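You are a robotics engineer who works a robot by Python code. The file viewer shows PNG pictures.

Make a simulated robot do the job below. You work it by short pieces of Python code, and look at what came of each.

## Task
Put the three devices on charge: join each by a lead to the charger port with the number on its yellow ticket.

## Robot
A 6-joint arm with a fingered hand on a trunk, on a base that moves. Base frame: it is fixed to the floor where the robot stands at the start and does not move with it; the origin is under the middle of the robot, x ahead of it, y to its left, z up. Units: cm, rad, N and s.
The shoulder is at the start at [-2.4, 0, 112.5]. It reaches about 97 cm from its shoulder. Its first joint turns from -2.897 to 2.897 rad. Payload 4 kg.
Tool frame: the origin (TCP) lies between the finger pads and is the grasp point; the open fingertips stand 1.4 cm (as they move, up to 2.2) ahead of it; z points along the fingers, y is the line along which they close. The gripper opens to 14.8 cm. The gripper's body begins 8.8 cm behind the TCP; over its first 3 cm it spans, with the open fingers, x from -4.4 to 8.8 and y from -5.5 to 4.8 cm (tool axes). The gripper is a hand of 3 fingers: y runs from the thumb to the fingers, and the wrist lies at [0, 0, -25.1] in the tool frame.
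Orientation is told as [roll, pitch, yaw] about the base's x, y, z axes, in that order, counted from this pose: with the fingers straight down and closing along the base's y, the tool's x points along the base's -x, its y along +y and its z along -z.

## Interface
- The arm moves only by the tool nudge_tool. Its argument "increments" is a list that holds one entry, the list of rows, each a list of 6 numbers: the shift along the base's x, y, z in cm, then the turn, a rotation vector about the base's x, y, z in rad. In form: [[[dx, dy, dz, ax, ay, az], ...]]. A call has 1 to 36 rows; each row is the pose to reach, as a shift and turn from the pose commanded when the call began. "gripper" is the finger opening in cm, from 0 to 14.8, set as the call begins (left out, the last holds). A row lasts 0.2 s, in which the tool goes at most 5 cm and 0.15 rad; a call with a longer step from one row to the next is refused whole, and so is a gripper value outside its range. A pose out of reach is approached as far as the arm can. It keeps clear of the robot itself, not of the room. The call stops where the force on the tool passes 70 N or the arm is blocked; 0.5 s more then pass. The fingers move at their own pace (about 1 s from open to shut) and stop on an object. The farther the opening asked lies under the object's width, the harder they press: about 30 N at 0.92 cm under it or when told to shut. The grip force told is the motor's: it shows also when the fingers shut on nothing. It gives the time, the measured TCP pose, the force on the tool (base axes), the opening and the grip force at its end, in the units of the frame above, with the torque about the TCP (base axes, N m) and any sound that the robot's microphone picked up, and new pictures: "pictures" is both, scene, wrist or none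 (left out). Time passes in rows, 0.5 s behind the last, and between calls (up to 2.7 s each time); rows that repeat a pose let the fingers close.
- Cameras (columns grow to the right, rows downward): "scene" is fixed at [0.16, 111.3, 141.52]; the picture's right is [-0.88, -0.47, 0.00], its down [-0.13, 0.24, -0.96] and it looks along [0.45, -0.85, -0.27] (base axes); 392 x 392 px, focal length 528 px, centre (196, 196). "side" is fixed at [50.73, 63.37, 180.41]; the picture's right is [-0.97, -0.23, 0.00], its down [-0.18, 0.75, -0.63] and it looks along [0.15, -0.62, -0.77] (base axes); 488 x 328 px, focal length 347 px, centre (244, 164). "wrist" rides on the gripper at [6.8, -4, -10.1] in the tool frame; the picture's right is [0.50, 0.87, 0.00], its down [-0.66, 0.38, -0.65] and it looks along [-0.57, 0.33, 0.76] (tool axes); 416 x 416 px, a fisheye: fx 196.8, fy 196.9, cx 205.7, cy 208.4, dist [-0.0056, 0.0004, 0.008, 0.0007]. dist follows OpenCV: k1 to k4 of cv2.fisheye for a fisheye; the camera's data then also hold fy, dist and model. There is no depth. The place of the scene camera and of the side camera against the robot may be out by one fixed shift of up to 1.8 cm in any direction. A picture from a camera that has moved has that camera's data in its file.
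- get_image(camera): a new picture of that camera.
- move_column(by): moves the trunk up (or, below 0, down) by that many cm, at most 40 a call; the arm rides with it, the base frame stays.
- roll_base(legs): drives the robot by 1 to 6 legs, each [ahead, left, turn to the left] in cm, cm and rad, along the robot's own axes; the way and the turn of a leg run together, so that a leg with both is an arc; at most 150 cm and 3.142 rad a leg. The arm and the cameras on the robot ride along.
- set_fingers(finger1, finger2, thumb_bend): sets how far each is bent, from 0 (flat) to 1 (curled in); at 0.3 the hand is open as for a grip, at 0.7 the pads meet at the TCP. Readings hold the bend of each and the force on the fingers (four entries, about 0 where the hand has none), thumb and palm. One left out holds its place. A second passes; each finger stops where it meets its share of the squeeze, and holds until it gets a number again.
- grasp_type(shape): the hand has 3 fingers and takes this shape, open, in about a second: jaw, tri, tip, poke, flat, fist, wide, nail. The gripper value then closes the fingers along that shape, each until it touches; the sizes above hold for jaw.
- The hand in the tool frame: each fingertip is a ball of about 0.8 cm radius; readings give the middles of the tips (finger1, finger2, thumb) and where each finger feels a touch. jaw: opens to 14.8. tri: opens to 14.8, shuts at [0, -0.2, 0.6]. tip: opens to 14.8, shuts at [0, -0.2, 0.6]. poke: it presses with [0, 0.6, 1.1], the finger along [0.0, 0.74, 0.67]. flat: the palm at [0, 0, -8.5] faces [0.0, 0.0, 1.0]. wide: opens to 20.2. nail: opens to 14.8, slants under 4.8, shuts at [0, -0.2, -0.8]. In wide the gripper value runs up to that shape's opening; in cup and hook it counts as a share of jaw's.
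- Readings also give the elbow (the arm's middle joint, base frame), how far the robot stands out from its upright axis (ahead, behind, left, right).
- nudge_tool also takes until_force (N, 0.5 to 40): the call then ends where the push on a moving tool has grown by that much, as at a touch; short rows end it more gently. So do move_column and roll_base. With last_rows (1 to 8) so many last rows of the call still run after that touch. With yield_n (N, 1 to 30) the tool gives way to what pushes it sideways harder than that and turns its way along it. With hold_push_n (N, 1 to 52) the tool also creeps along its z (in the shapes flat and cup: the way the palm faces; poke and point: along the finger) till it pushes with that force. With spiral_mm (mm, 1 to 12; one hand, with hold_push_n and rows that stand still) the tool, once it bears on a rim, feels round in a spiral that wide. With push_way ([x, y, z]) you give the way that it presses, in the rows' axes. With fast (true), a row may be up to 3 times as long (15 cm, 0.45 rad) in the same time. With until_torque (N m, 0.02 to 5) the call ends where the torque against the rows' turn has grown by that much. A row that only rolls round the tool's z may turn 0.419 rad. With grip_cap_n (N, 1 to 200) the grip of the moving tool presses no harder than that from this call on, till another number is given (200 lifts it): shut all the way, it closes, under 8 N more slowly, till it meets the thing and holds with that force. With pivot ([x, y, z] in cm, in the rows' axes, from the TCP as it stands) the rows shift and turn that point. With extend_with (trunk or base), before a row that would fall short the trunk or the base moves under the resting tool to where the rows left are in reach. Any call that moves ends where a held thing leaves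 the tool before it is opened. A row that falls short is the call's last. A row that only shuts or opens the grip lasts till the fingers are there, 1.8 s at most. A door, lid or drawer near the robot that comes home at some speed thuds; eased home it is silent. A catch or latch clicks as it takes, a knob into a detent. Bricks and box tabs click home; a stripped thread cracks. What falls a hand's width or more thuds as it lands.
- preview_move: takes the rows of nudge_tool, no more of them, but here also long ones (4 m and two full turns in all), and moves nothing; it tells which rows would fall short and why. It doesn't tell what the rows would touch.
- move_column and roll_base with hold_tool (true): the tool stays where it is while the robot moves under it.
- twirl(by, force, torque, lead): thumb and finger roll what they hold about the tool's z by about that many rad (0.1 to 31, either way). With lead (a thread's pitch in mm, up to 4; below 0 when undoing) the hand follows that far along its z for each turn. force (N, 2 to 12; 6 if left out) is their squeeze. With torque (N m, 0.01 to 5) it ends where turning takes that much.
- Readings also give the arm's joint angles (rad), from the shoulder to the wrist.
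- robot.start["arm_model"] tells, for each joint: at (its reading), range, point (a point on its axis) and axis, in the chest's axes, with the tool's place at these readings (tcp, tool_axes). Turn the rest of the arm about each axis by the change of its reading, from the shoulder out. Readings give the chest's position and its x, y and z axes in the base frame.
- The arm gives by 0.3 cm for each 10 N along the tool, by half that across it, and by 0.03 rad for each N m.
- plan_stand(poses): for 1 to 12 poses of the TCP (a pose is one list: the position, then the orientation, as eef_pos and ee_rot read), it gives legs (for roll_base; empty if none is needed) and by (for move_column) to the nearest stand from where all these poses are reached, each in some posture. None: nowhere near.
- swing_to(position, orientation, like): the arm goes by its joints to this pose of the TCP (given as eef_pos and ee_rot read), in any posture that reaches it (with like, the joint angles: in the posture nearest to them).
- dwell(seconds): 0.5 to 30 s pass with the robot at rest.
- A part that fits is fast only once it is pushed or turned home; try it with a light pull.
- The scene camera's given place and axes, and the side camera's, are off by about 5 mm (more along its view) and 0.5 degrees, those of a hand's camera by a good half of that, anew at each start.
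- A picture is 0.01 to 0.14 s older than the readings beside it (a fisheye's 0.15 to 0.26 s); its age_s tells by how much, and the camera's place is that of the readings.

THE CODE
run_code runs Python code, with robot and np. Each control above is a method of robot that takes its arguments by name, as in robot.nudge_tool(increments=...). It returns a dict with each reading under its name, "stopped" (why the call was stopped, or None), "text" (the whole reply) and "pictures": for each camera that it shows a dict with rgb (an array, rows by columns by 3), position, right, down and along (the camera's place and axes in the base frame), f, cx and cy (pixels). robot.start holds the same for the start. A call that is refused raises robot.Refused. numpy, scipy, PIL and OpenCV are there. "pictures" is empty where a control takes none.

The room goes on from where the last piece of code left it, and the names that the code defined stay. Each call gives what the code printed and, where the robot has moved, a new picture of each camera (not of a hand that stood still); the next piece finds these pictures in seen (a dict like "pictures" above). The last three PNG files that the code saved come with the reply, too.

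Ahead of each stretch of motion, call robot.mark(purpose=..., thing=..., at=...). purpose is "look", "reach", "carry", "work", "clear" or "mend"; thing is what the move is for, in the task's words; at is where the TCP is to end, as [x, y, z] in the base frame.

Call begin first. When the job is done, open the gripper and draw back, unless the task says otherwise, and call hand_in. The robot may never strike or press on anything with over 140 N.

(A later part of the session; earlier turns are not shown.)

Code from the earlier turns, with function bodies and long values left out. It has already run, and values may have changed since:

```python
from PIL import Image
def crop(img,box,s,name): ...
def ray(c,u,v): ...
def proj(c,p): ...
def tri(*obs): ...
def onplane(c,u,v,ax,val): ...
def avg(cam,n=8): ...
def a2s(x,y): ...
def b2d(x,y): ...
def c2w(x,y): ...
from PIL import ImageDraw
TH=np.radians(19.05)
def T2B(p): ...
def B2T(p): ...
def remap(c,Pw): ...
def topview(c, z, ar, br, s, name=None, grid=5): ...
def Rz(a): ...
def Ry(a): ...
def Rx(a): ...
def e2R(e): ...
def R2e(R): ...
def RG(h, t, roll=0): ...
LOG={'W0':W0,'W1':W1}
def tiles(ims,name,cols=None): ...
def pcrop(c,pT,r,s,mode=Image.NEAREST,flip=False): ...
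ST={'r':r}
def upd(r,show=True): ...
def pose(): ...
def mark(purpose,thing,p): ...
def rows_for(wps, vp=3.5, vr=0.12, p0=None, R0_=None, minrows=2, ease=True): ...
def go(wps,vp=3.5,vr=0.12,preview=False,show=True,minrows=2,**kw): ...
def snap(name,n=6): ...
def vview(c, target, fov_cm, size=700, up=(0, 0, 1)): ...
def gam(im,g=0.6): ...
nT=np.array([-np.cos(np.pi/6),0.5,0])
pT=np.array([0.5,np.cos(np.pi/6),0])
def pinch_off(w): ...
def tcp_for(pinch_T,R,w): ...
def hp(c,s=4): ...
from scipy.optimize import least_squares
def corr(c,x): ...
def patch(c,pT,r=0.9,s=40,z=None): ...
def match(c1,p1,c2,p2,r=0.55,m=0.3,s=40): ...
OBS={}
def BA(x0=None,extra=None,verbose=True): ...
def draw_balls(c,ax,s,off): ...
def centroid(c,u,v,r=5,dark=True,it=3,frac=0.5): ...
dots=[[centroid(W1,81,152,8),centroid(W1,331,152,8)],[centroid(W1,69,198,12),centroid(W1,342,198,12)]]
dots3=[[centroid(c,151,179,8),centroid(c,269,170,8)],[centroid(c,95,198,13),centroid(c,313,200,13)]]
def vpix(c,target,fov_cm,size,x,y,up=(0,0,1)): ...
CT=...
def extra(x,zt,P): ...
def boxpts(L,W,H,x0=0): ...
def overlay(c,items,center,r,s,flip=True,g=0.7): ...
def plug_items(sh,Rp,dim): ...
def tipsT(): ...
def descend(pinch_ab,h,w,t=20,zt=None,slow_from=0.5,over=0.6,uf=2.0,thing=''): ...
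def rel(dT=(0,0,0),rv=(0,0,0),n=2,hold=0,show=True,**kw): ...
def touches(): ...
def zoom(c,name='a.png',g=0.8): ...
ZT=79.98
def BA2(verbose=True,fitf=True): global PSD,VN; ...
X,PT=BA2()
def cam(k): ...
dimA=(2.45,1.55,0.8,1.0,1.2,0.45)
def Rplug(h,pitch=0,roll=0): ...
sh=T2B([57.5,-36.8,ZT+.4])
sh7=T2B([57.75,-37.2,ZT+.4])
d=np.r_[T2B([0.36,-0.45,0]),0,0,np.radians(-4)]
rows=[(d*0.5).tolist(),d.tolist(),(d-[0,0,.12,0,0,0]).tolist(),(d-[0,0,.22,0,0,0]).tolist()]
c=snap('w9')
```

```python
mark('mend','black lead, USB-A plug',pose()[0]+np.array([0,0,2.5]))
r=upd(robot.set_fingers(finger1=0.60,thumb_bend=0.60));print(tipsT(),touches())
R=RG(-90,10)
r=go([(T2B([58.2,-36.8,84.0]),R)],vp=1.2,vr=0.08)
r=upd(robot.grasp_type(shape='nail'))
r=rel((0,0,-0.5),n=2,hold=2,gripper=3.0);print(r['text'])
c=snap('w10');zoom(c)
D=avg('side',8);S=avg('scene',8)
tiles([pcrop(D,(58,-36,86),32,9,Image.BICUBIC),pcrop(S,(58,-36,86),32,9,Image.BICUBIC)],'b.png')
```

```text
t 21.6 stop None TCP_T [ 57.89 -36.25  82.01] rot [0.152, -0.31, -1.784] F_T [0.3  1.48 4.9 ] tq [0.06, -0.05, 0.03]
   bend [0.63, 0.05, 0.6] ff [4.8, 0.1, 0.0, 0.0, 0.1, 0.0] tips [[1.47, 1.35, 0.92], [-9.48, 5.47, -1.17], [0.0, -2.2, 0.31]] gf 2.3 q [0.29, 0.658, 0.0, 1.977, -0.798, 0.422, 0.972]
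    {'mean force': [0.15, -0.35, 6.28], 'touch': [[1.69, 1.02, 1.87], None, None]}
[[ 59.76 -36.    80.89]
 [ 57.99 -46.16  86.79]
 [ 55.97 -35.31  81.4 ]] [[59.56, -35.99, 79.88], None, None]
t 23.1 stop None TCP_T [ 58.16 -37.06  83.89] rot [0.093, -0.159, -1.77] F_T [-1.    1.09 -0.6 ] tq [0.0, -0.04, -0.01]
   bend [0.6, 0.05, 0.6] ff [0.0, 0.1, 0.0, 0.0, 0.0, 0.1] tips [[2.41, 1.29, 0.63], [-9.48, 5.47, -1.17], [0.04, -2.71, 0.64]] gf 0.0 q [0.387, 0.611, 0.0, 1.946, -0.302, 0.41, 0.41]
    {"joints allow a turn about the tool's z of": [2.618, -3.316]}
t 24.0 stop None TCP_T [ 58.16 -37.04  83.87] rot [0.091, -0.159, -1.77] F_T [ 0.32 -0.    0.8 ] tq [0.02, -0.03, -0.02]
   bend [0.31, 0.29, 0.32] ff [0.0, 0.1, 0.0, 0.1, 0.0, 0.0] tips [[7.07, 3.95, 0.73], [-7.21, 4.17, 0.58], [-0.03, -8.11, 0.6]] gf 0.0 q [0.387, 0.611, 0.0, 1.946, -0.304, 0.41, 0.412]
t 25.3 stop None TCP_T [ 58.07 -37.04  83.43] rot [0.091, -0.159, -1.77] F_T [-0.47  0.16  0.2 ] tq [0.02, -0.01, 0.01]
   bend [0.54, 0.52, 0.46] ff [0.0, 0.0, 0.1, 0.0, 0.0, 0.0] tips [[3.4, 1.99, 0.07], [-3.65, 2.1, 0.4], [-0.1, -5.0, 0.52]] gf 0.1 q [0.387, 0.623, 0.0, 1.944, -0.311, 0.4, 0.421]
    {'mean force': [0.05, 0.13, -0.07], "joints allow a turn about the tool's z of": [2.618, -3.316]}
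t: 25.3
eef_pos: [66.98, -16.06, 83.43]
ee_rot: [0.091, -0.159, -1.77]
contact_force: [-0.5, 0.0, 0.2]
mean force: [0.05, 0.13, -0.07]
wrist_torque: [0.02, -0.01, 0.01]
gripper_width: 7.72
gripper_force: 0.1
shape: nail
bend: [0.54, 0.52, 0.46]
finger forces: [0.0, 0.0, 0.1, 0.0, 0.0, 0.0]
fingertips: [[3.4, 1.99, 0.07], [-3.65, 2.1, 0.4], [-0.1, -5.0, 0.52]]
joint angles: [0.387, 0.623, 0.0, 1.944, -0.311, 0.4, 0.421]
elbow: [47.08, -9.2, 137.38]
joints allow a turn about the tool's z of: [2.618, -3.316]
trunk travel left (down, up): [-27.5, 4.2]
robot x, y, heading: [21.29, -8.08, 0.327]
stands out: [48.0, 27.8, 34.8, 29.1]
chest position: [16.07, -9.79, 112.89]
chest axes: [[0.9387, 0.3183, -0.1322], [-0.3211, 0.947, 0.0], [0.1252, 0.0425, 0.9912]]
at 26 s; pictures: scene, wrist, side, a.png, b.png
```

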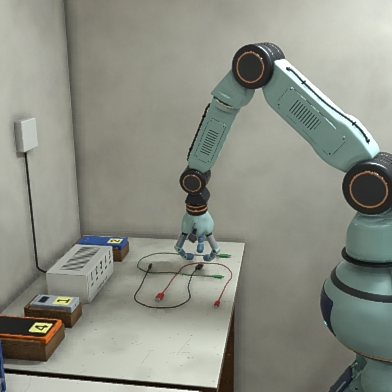

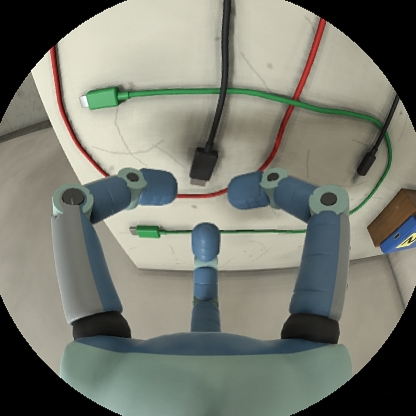

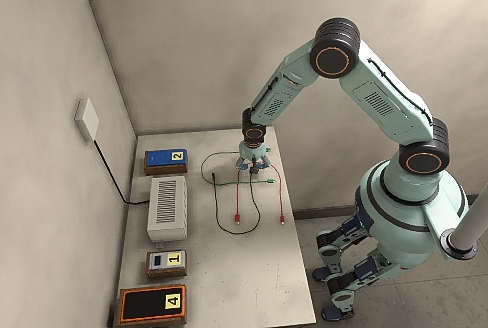

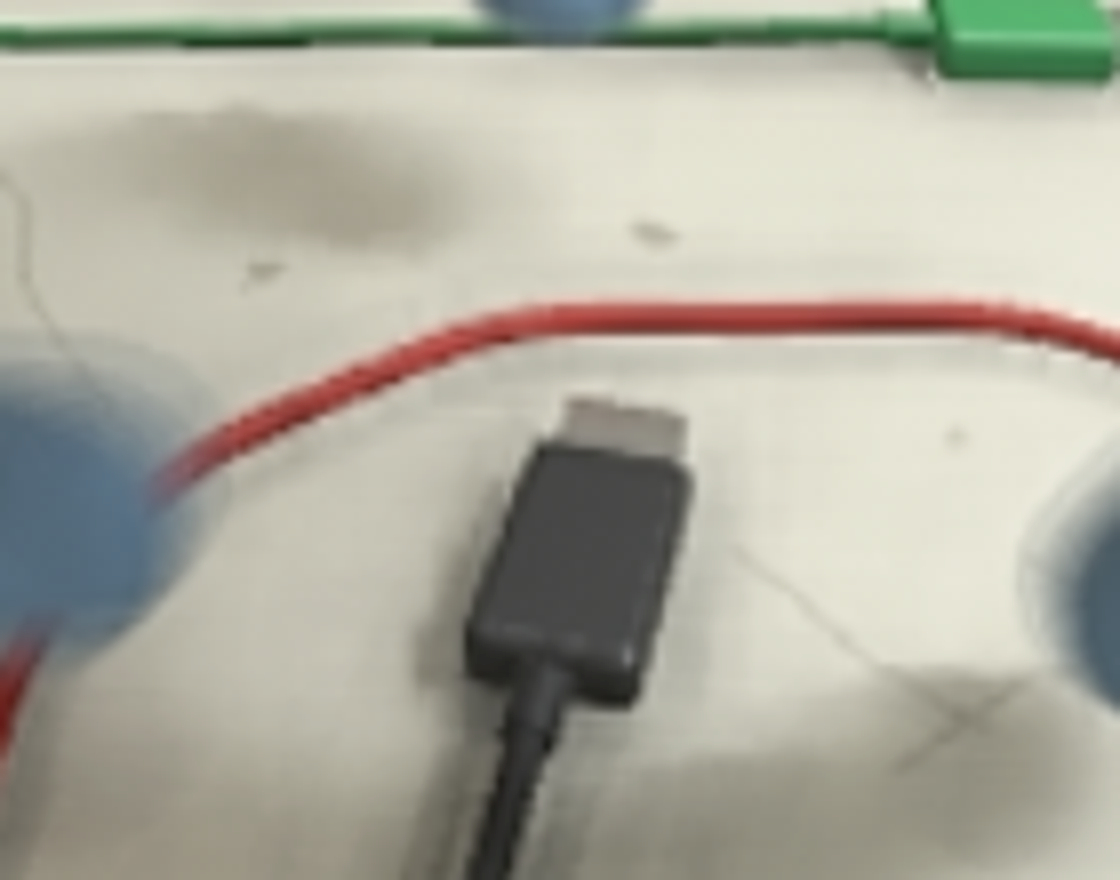

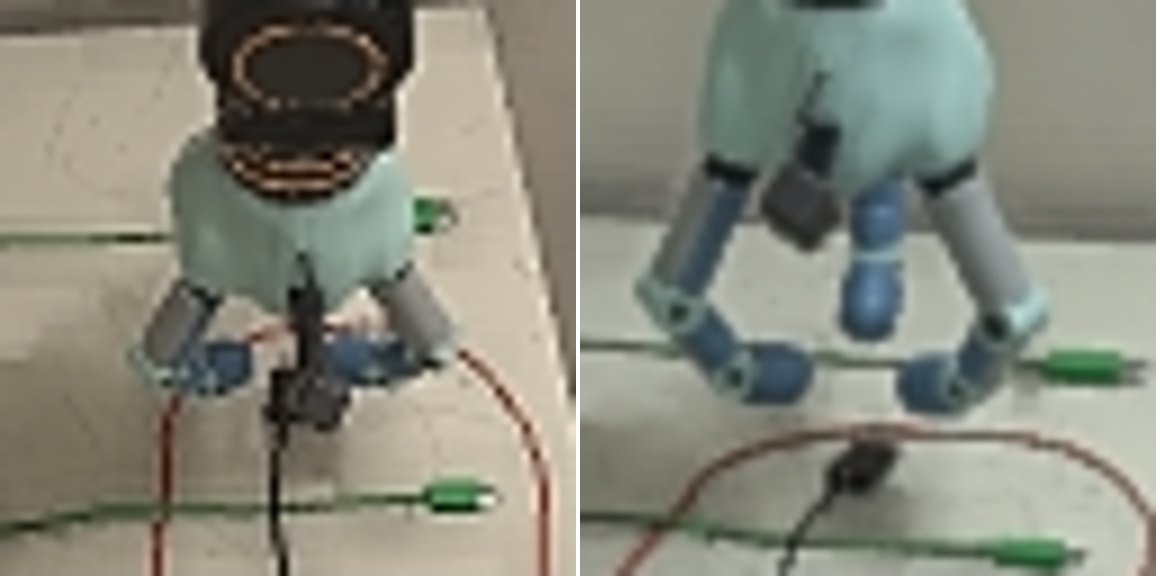

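```python
r=upd(robot.dwell(seconds=0.5));print(r['gripper_width'],tipsT())
c=snap('w10',10)
def zoomw(c,name='a.png',g=0.8,box=(60,130,360,300),s=4):
    im=Image.fromarray(np.ascontiguousarray(c['rgb'][::-1,::-1])).crop(box);gam(im.resize((im.width*s,im.height*s),Image.BICUBIC),g).save(name)
zoomw(c)
cc=corr(c,X);im=Image.fromarray(c['rgb']).crop((110,140,300,300)).resize((190*6,160*6),Image.BICUBIC)
draw_balls(cc,ImageDraw.Draw(im),6,np.array([110,140]));im.rotate(180).save('b.png')
topview(cc,ZT+0.7,(54,62),(-41,-31),100,'c.png',grid=1)
```

```text
t 26.6 stop None TCP_T [ 58.07 -37.04  83.43] rot [0.091, -0.159, -1.77] F_T [0.   0.32 0.7 ] tq [0.01, 0.0, 0.01]
   bend [0.68, 0.68, 0.55] ff [0.0, 0.0, 0.1, 0.0, 0.0, 0.0] tips [[1.87, 1.14, -0.76], [-1.94, 1.08, -0.8], [0.02, -2.24, -0.82]] gf 0.1 q [0.387, 0.623, 0.0, 1.944, -0.311, 0.4, 0.421]
    {'mean force': [-0.61, -0.13, -0.13]}
2.95 [[ 59.99 -35.87  83.98]
 [ 58.03 -39.08  84.62]
 [ 56.14 -35.77  84.03]]
at 27 s; pictures: scene, wrist, side, a.png, b.png, c.png
```

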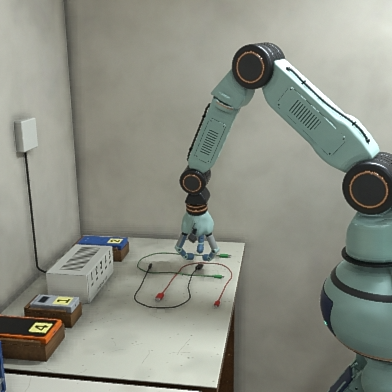

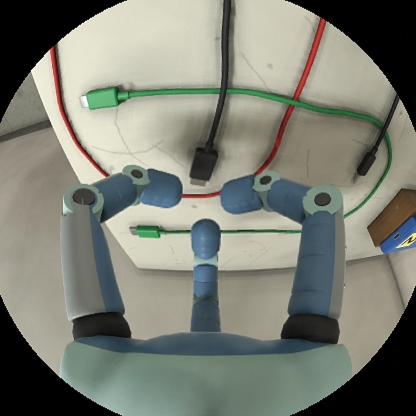

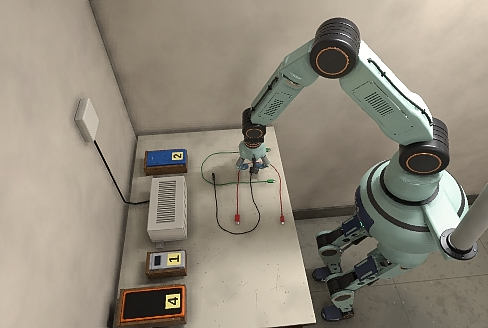

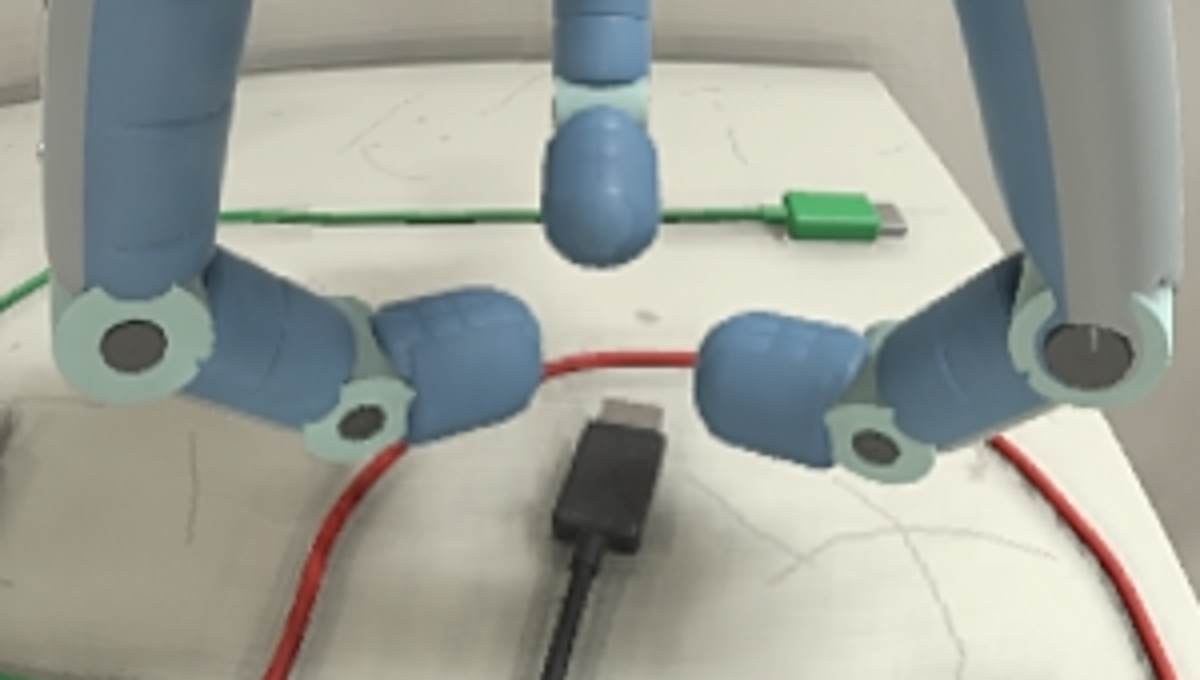

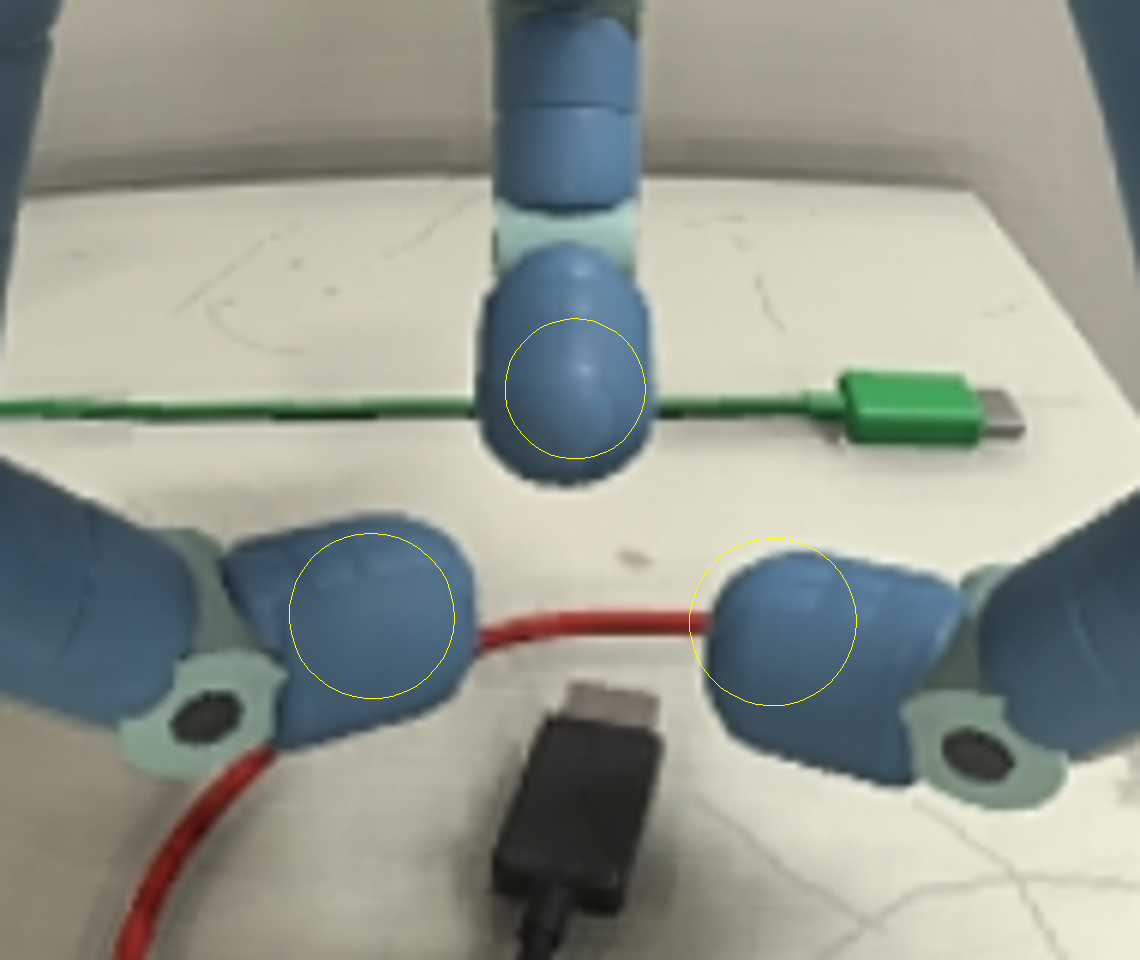

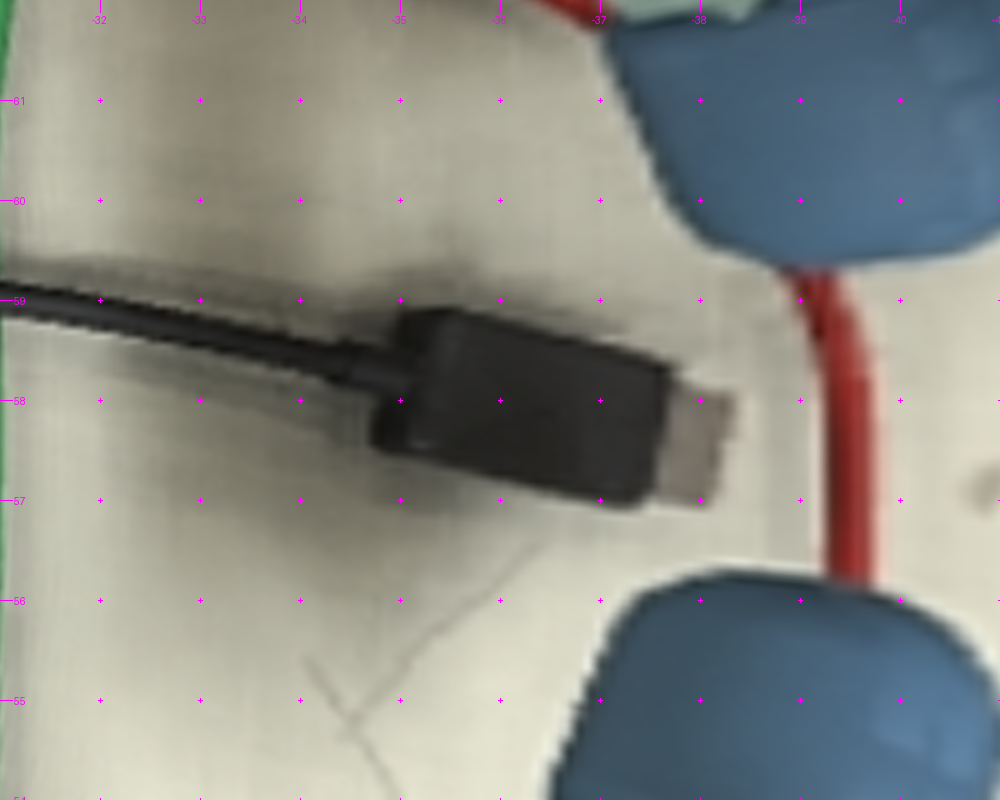

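```python
cT=corr(CT,X)
def fing(u,v,which,off):
    o,d=ray(cT,u,v)
    if which=='thumb':rad=np.array([0,-1.,0]);tan=np.array([1.,0,0])
    else:rad=np.array([0.866,0.5,0]);tan=np.array([0.5,-0.866,0])
    s=(off-o@tan)/(d@tan);p=o+s*d;return np.array([p@rad,p[2]])
c=LOG['w10']
dots10=[[centroid(c,136,173,8),centroid(c,265,179,8)],[centroid(c,84,197,13),centroid(c,323,199,13)]]
for name,dd,tp in (('open',dots,(8.2,.6)),('b.59',dots3,(2.84,.6)),('nail3',dots10,(2.24,-.8))):
    for j,w in enumerate(('thumb','f1')):
        for off in (0.8,0.95):
            d_=fing(*dd[0][j],w,off);m_=fing(*dd[1][j],w,off+0.1);t_=np.array(tp)
            print(name,w,off,'mid',m_,'dist',d_,'L2',np.linalg.norm(m_-d_).round(2),'L3',np.linalg.norm(d_-t_).round(2),'slant',np.degrees(np.arctan2(d_[0]-t_[0],t_[1]-d_[1])).round(0))
c2=snap('w10b',4);print(np.abs(c2['rgb'].astype(int)-c['rgb']).mean())
S=avg('scene',12);pcrop(S,(58,-36,86),30,16,Image.BICUBIC).save('a.png')
```

```text
open thumb 0.8 mid [ 6.59 -4.69] dist [ 7.83 -1.57] L2 3.36 L3 2.2 slant -10.0
open thumb 0.95 mid [ 6.52 -4.82] dist [ 7.74 -1.77] L2 3.28 L3 2.42 slant -11.0
open f1 0.8 mid [ 6.65 -4.75] dist [ 7.82 -1.49] L2 3.47 L3 2.12 slant -10.0
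open f1 0.95 mid [ 6.58 -4.88] dist [ 7.72 -1.69] L2 3.38 L3 2.34 slant -12.0
b.59 thumb 0.8 mid [ 5.61 -4.2 ] dist [ 3.81 -1.35] L2 3.37 L3 2.18 slant 26.0
b.59 thumb 0.95 mid [ 5.57 -4.34] dist [ 3.82 -1.56] L2 3.29 L3 2.37 slant 24.0
b.59 f1 0.8 mid [ 5.45 -4.16] dist [ 4.39 -0.85] L2 3.47 L3 2.12 slant 47.0
b.59 f1 0.95 mid [ 5.42 -4.3 ] dist [ 4.38 -1.07] L2 3.39 L3 2.27 slant 43.0
nail3 thumb 0.8 mid [ 6.1  -4.41] dist [ 4.57 -1.43] L2 3.36 L3 2.41 slant 75.0
nail3 thumb 0.95 mid [ 6.05 -4.55] dist [ 4.56 -1.63] L2 3.28 L3 2.46 slant 70.0
nail3 f1 0.8 mid [ 5.89 -4.35] dist [ 3.98 -1.51] L2 3.43 L3 1.87 slant 68.0
nail3 f1 0.95 mid [ 5.85 -4.48] dist [ 3.98 -1.71] L2 3.35 L3 1.96 slant 62.0
4.510434002095661
at 27 s; pictures: a.png
```

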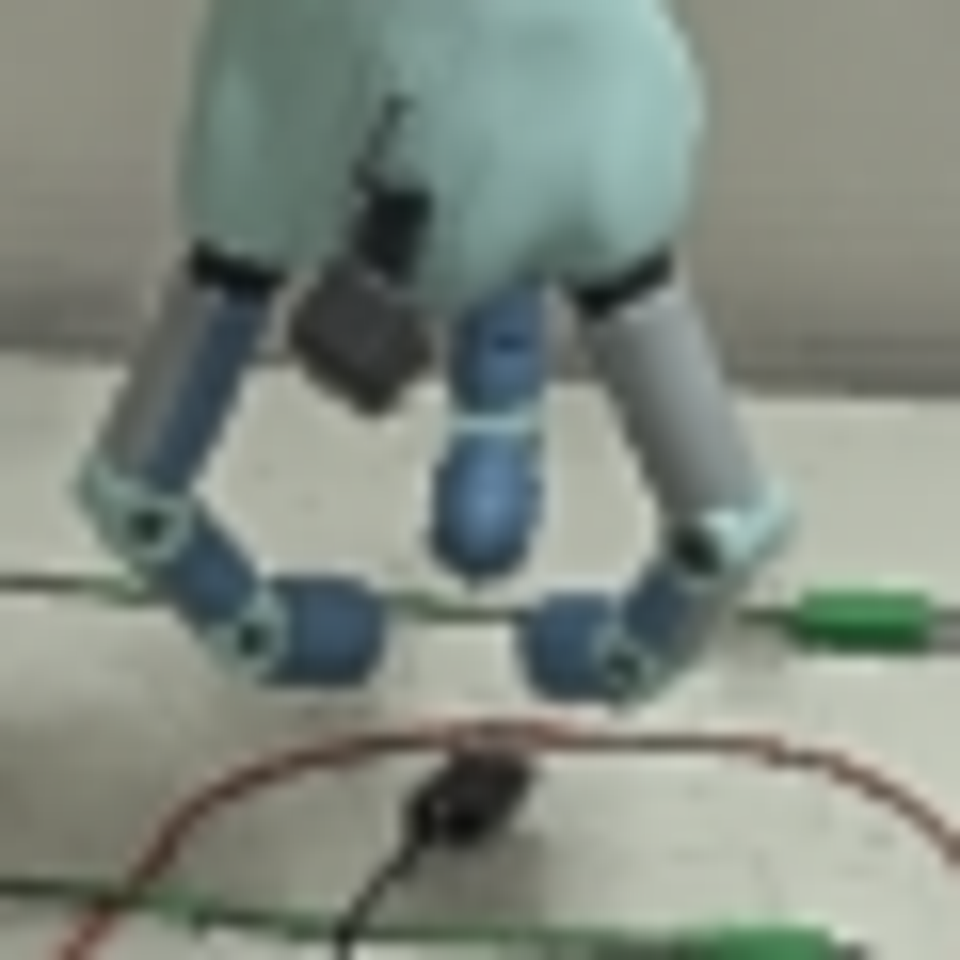

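```python
r=upd(robot.dwell(seconds=1.0));print(r['gripper_width'],tipsT())
c=snap('w10',10)
dots10=[[centroid(c,136,173,8),centroid(c,265,179,8)],[centroid(c,84,197,13),centroid(c,323,199,13)]];print(np.array(dots10).ravel())
cc=corr(c,X);im=Image.fromarray(c['rgb']).crop((110,140,300,300)).resize((190*6,160*6),Image.BICUBIC)
draw_balls(cc,ImageDraw.Draw(im),6,np.array([110,140]));im.rotate(180).save('b.png')
```

```text
t 27.6 stop None TCP_T [ 58.07 -37.04  83.43] rot [0.091, -0.159, -1.77] F_T [-1.32  1.09  0.1 ] tq [0.02, -0.04, -0.02]
   bend [0.67, 0.67, 0.55] ff [0.0, 0.0, 0.0, 0.0, 0.0, 0.1] tips [[1.87, 1.14, -0.76], [-2.01, 1.06, -0.83], [0.02, -2.24, -0.82]] gf 0.1 q [0.387, 0.623, 0.0, 1.944, -0.311, 0.4, 0.421]
    {'mean force': [0.18, -0.01, -0.02]}
2.96 [[ 59.99 -35.87  83.98]
 [ 57.98 -39.12  84.66]
 [ 56.14 -35.77  84.03]]
[139.71 174.79 270.93 176.84  86.96 196.83 327.07 198.71]
at 28 s; pictures: scene, wrist, side, b.png
```

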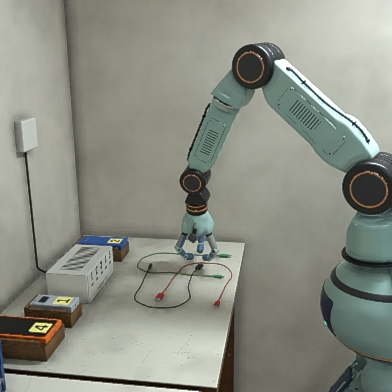

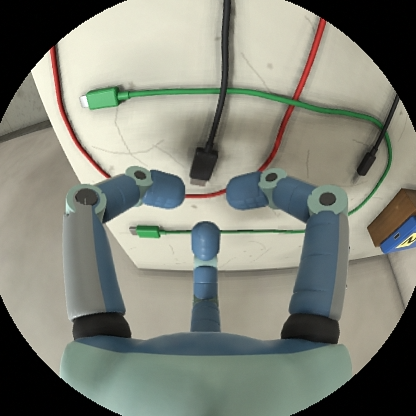

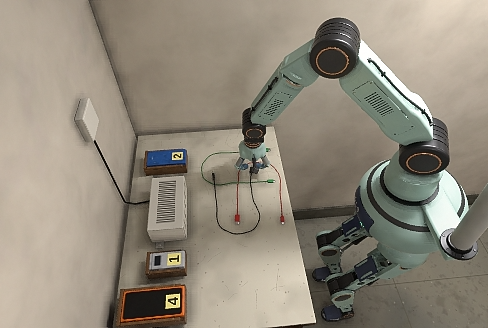

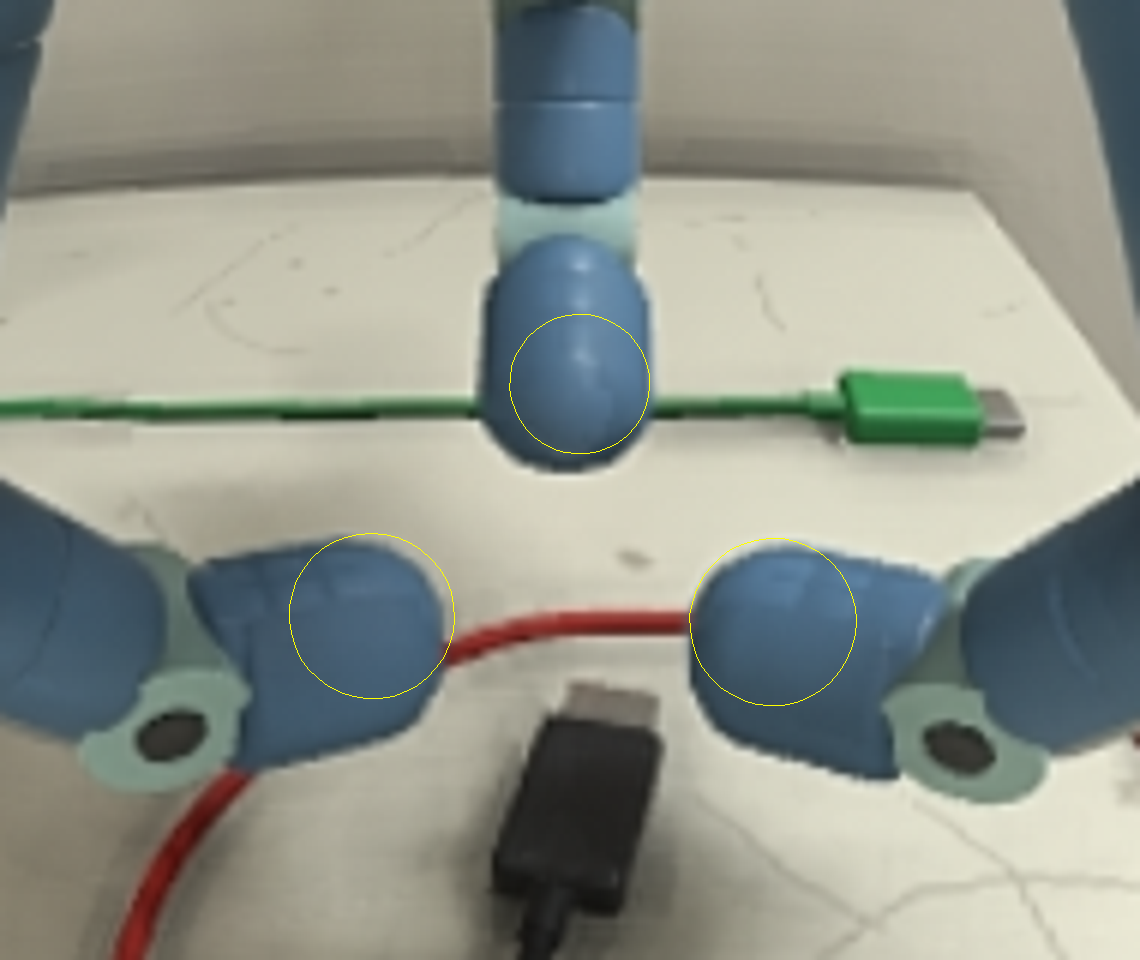

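```python
def descend(pinch_ab,h,w,t,hc=0.87,slow_from=0.35,over=0.45,uf=1.5,thing='',step=0.08,purpose='reach',roll=0):
    R=RG(h,t,roll);p0,Rc=pose();tips=np.array(ST['r']['fingertips']);mid=(tips[0]+tips[2])/2;mid=mid-pT*(mid@pT)
    off=-nT*((w/2+0.8)/0.866/2)+np.array([0,0,mid[2]])
    p=T2B([*pinch_ab,0])-R@off;p[2]=ZT+hc-(R@mid)[2]
    mark(purpose,thing,p)
    up=np.array([0,0,1.])
    rows=rows_for([(p+up*max(slow_from+0.8,(p0[2]-p[2])*0.45),R),(p+up*slow_from,R)],vp=0.5,vr=0.07,ease=False)
    last=np.array(rows[-1])
    for k in range(1,int((slow_from+over)/step)+1):rows.append((last-[0,0,step*k,0,0,0]).tolist())
    print(len(rows),'rows')
    r=upd(robot.nudge_tool(increments=[rows],until_force=uf));print(tipsT(),touches());return r
r=descend((57.99,-36.19),-103,1.55,27,thing='black lead, USB-A plug')
c=snap('w11');zoom(c)
```

```text
18 rows
t 30.8 stop stopped in row 13: the force on the tool changed by as much as was asked; the commanded pose now lies on the row's line, as far along as the tool got TCP_T [ 57.62 -37.22  80.72] rot [0.249, -0.398, -2.046] F_T [-0.19 -0.25  0.  ] tq [0.0, -0.01, -0.02]
   bend [0.67, 0.67, 0.55] ff [0.0, 0.1, 0.0, 0.0, 0.3, 0.0] tips [[1.87, 1.14, -0.76], [-2.01, 1.06, -0.83], [0.02, -2.24, -0.82]] gf 0.0 q [0.244, 0.733, 0.0, 1.916, -0.929, 0.553, 1.358]
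    {'touch': [None, None, [0.42, -2.58, -0.09]], "joints allow a turn about the tool's z of": [1.571, -4.363], 'stopped in row 13': "the force on the tool changed by as much as was asked; the commanded pose now lies on the row's line, as far along as the tool got"}
[[ 59.78 -36.42  80.93]
 [ 57.14 -38.81  82.48]
 [ 56.06 -35.43  80.94]] [None, None, [56.0, -35.28, 80.05]]
at 31 s; pictures: scene, wrist, side, a.png
```

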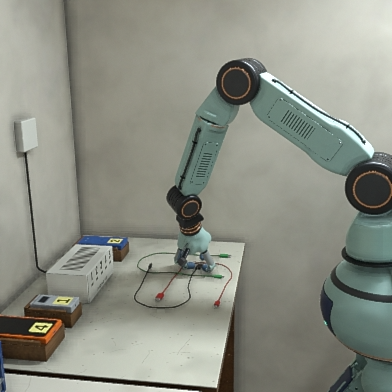

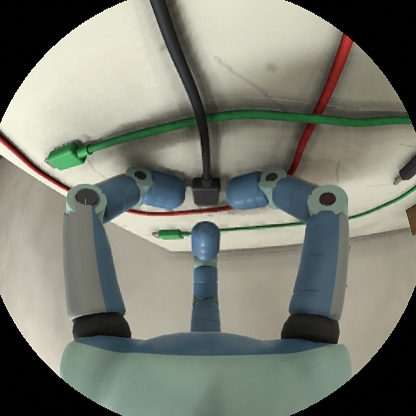

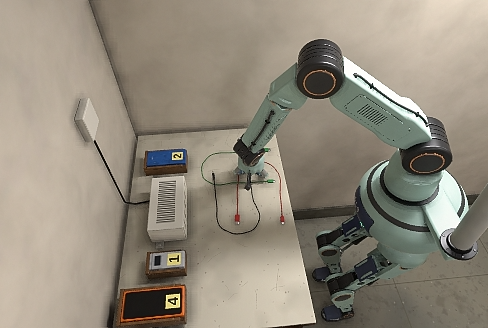

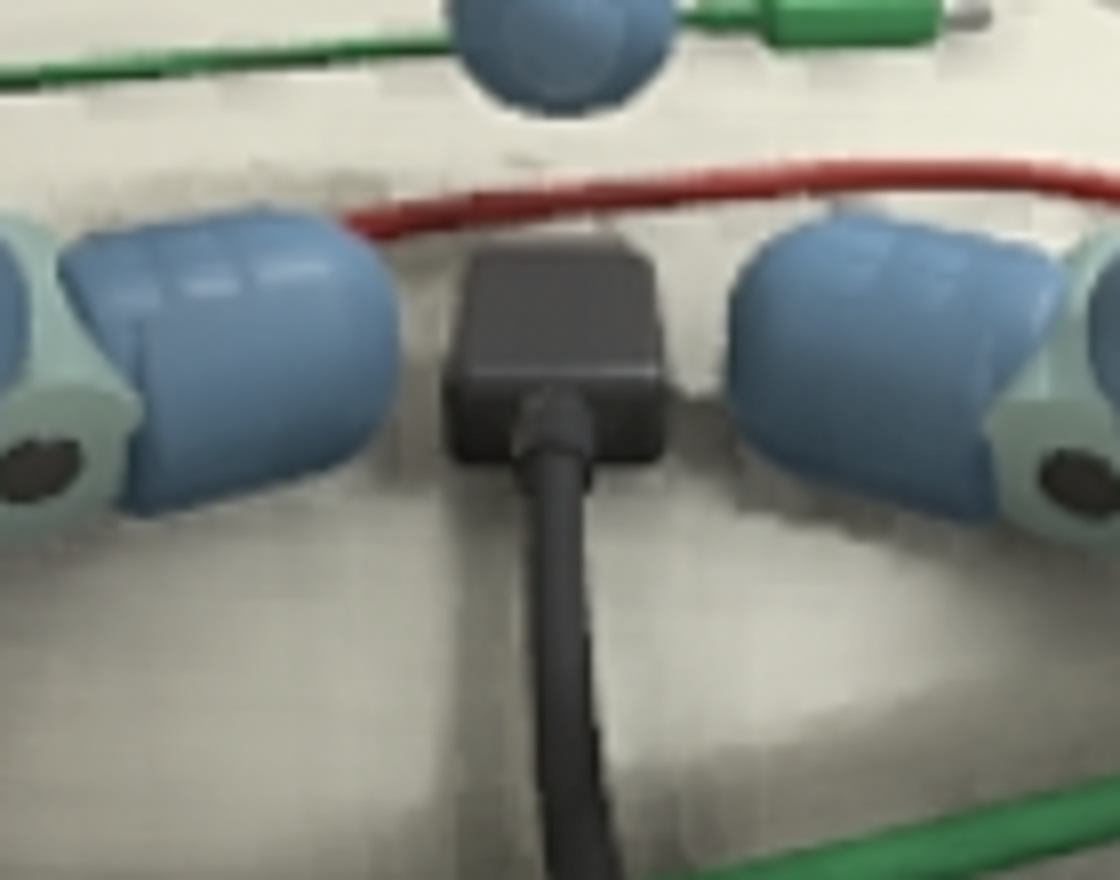

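```python
r=rel((0,0,0),n=3,hold_push_n=3,push_way=[0,0,-1]);print(tipsT(),touches())
r=rel((0,0,0),n=8,gripper=1.1,grip_cap_n=8,hold_push_n=3,push_way=[0,0,-1]);print(tipsT(),touches());print(r['text'])
c=snap('w12');zoom(c)
```

```text
t 31.7 stop None TCP_T [ 57.66 -37.3   80.61] rot [0.249, -0.398, -2.046] F_T [-0.99 -0.72  2.5 ] tq [0.03, 0.05, 0.02]
   bend [0.67, 0.67, 0.55] ff [0.4, 0.0, 0.0, 0.1, 2.4, 0.1] tips [[1.87, 1.14, -0.76], [-2.01, 1.06, -0.83], [-0.03, -2.23, -0.78]] gf 0.1 q [0.243, 0.735, 0.0, 1.915, -0.925, 0.553, 1.354]
    {'mean force': [-0.37, -0.39, 2.0], 'touch': [[2.58, 0.87, -0.12], None, [0.48, -2.61, -0.14]], "joints allow a turn about the tool's z of": [1.571, -4.363]}
[[ 59.83 -36.5   80.82]
 [ 57.19 -38.89  82.37]
 [ 56.07 -35.57  80.81]] [[60.04, -36.16, 79.91], None, [56.07, -35.28, 79.96]]
t 33.5 stop None TCP_T [ 57.74 -37.13  80.44] rot [0.247, -0.398, -2.046] F_T [-0.16 -0.16  3.9 ] tq [0.06, 0.05, 0.05]
   bend [0.71, 0.76, 0.58] ff [8.2, 0.0, 0.1, 0.0, 12.1, 0.0] tips [[1.2, 1.05, -0.85], [-0.69, 0.43, -1.26], [-0.06, -1.62, -0.9]] gf 8.0 q [0.243, 0.74, 0.0, 1.913, -0.929, 0.552, 1.36]
    {'mean force': [-0.2, -0.13, 2.06], 'touch': [[0.95, 0.44, -0.21], None, [0.37, -1.38, -0.36]], "joints allow a turn about the tool's z of": [1.571, -4.363]}
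[[ 59.41 -36.66  80.97]
 [ 57.73 -37.29  81.93]
 [ 56.6  -35.75  80.9 ]] [[58.72, -36.71, 80.36], None, [57.01, -35.86, 80.31]]
t: 33.5
eef_pos: [66.7, -16.25, 80.44]
ee_rot: [0.247, -0.398, -2.046]
contact_force: [-0.1, -0.2, 3.9]
mean force: [-0.2, -0.13, 2.06]
wrist_torque: [0.06, 0.05, 0.05]
gripper_width: 1.54
gripper_force: 8.0
shape: nail
bend: [0.71, 0.76, 0.58]
finger forces: [8.2, 0.0, 0.1, 0.0, 12.1, 0.0]
fingertips: [[1.2, 1.05, -0.85], [-0.69, 0.43, -1.26], [-0.06, -1.62, -0.9]]
touch: [[0.95, 0.44, -0.21], -, [0.37, -1.38, -0.36]]
joint angles: [0.243, 0.74, 0.0, 1.913, -0.929, 0.552, 1.36]
elbow: [49.94, -5.36, 133.86]
joints allow a turn about the tool's z of: [1.571, -4.363]
trunk travel left (down, up): [-27.5, 4.2]
robot x, y, heading: [21.29, -8.08, 0.327]
stands out: [48.9, 27.8, 34.8, 26.8]
chest position: [16.05, -9.79, 112.89]
chest axes: [[0.9388, 0.3183, -0.132], [-0.3211, 0.947, -0.0001], [0.125, 0.0425, 0.9912]]
at 34 s; pictures: scene, wrist, side, a.png
```

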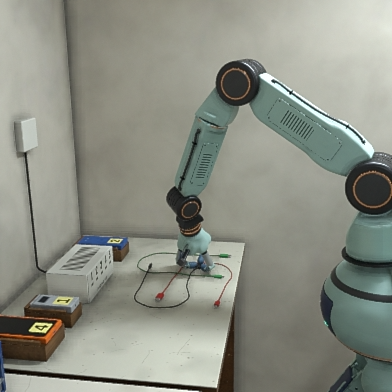

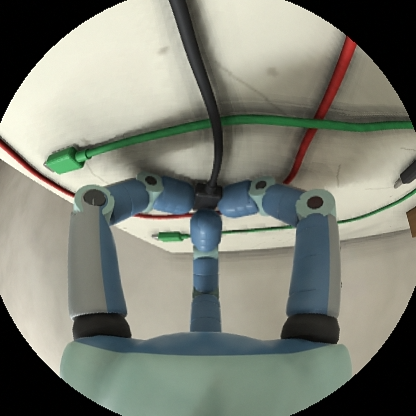

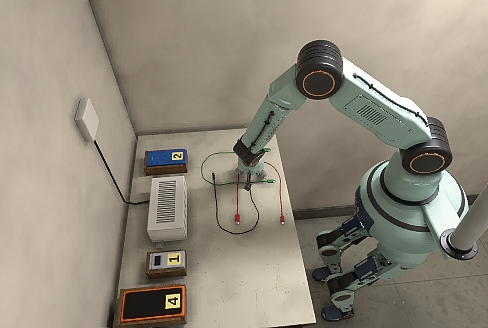

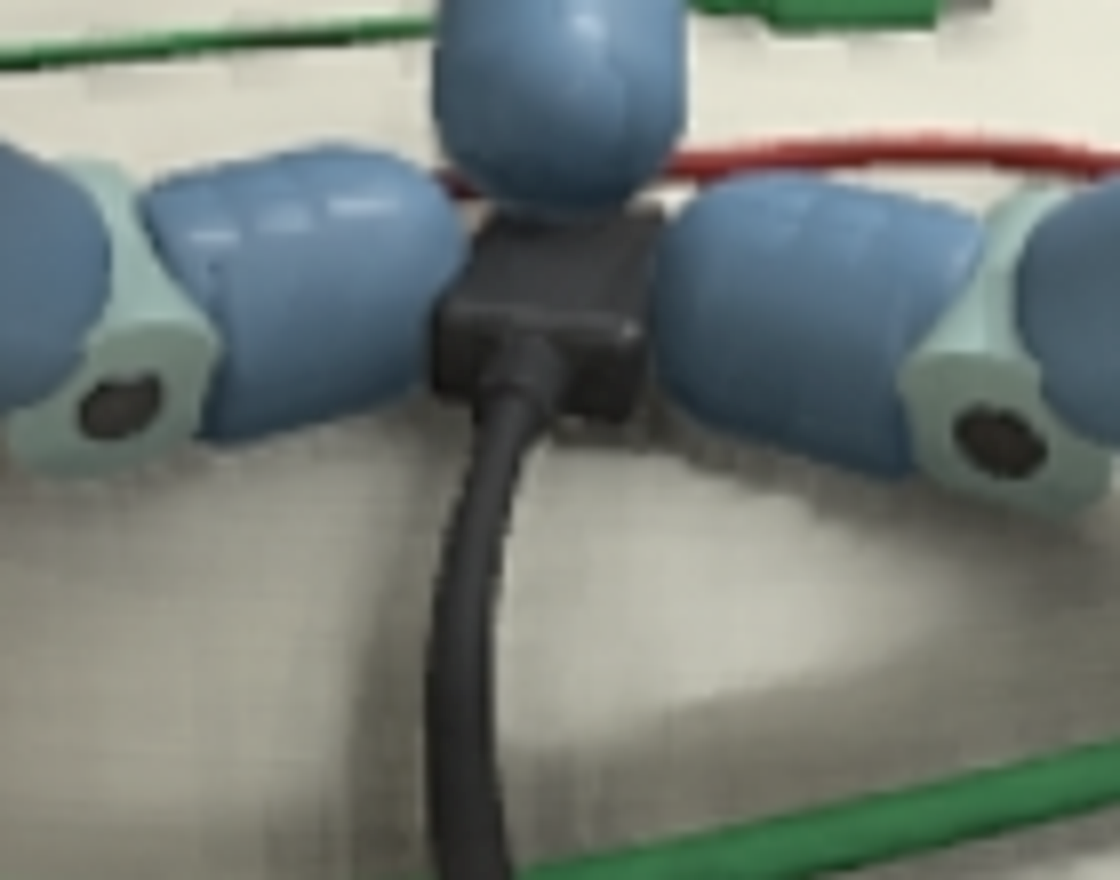

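```python
r=upd(robot.set_fingers(finger2=0.3));print(tipsT(),touches())
c=snap('w13');zoom(c)
```

```text
t 34.8 stop None TCP_T [ 57.78 -37.17  80.44] rot [0.249, -0.398, -2.046] F_T [ 1.44 -1.66  3.3 ] tq [0.07, 0.08, 0.01]
   bend [0.72, 0.66, 0.58] ff [7.3, 0.0, 0.0, 0.0, 10.9, 0.0] tips [[1.18, 1.0, -0.89], [-1.91, 1.12, -0.51], [0.0, -1.72, -0.91]] gf 9.2 q [0.244, 0.74, 0.0, 1.913, -0.929, 0.552, 1.358]
    {'mean force': [0.45, -0.64, 3.55], 'touch': [[1.04, 0.33, -0.25], None, [0.42, -1.56, -0.31]]}
[[ 59.4  -36.66  81.  ]
 [ 57.39 -38.87  81.89]
 [ 56.61 -35.68  80.86]] [[58.75, -36.6, 80.34], None, [56.94, -35.77, 80.2]]
at 35 s; pictures: scene, wrist, side, a.png
```

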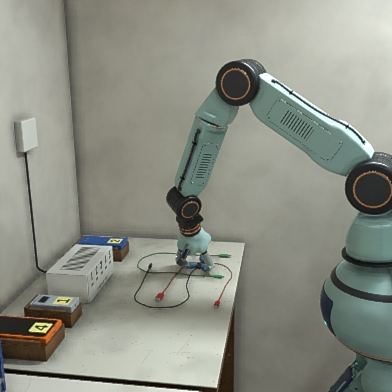

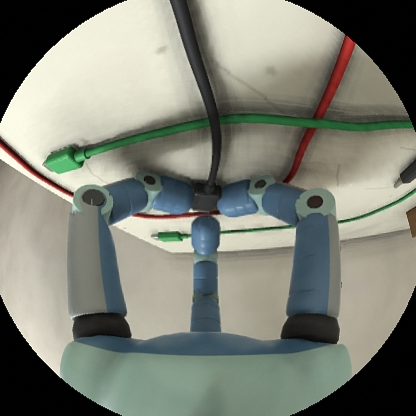

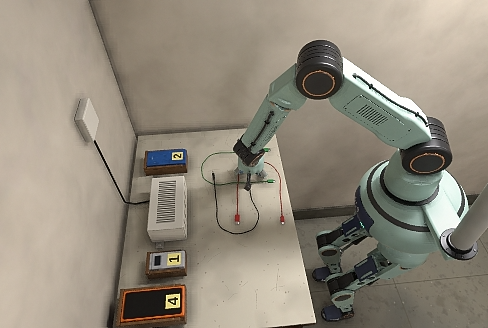

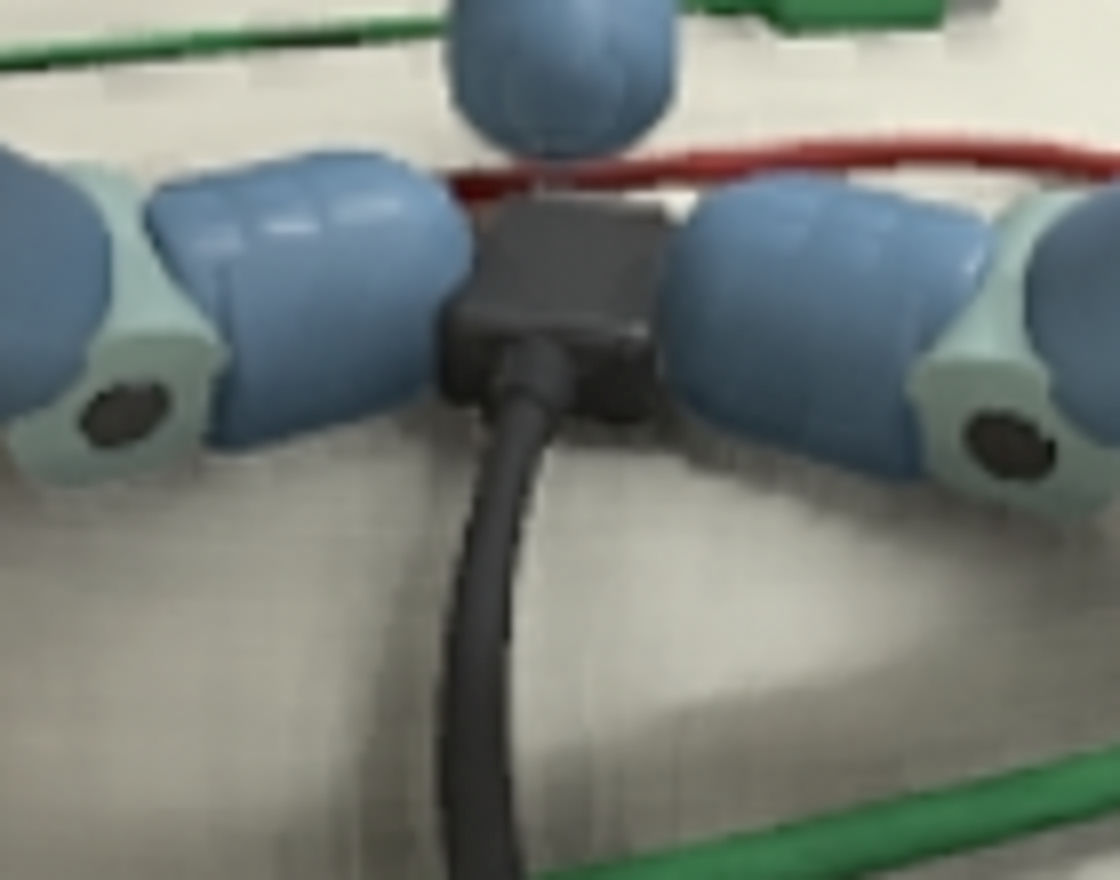

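```python
mark('carry','black lead, USB-A plug',pose()[0]+np.array([0,0,4.0]))
rows=[[0,0,z,0,0,0] for z in (0.3,0.9,1.7,2.5,3.3,3.8,4.0)]
r=upd(robot.nudge_tool(increments=[rows]));print(tipsT(),touches())
c=snap('w14');zoom(c)
D=avg('side',8);S=avg('scene',8)
tiles([pcrop(D,(58,-36,86),32,9,Image.BICUBIC),pcrop(S,(58,-36,86),32,9,Image.BICUBIC)],'b.png')
```

```text
t 36.4 stop None TCP_T [ 57.72 -37.29  84.52] rot [0.249, -0.398, -2.045] F_T [-0.07 -0.19  1.3 ] tq [-0.02, 0.02, 0.0]
   bend [0.72, 0.54, 0.59] ff [5.5, 0.0, 0.1, 0.0, 5.5, 0.0] tips [[1.25, 0.84, -0.96], [-3.4, 1.94, 0.05], [0.0, -1.72, -0.89]] gf 5.6 q [0.246, 0.644, 0.0, 1.939, -0.852, 0.593, 1.262]
    {'touch': [[1.0, 0.19, -0.19], None, [0.22, -1.31, -0.69]], "joints allow a turn about the tool's z of": [1.745, -4.189]}
[[ 59.27 -36.61  85.08]
 [ 56.89 -40.71  86.23]
 [ 56.54 -35.81  84.92]] [[58.54, -36.69, 84.35], None, [56.97, -36.02, 84.75]]
at 36 s; pictures: scene, wrist, side, a.png, b.png
```

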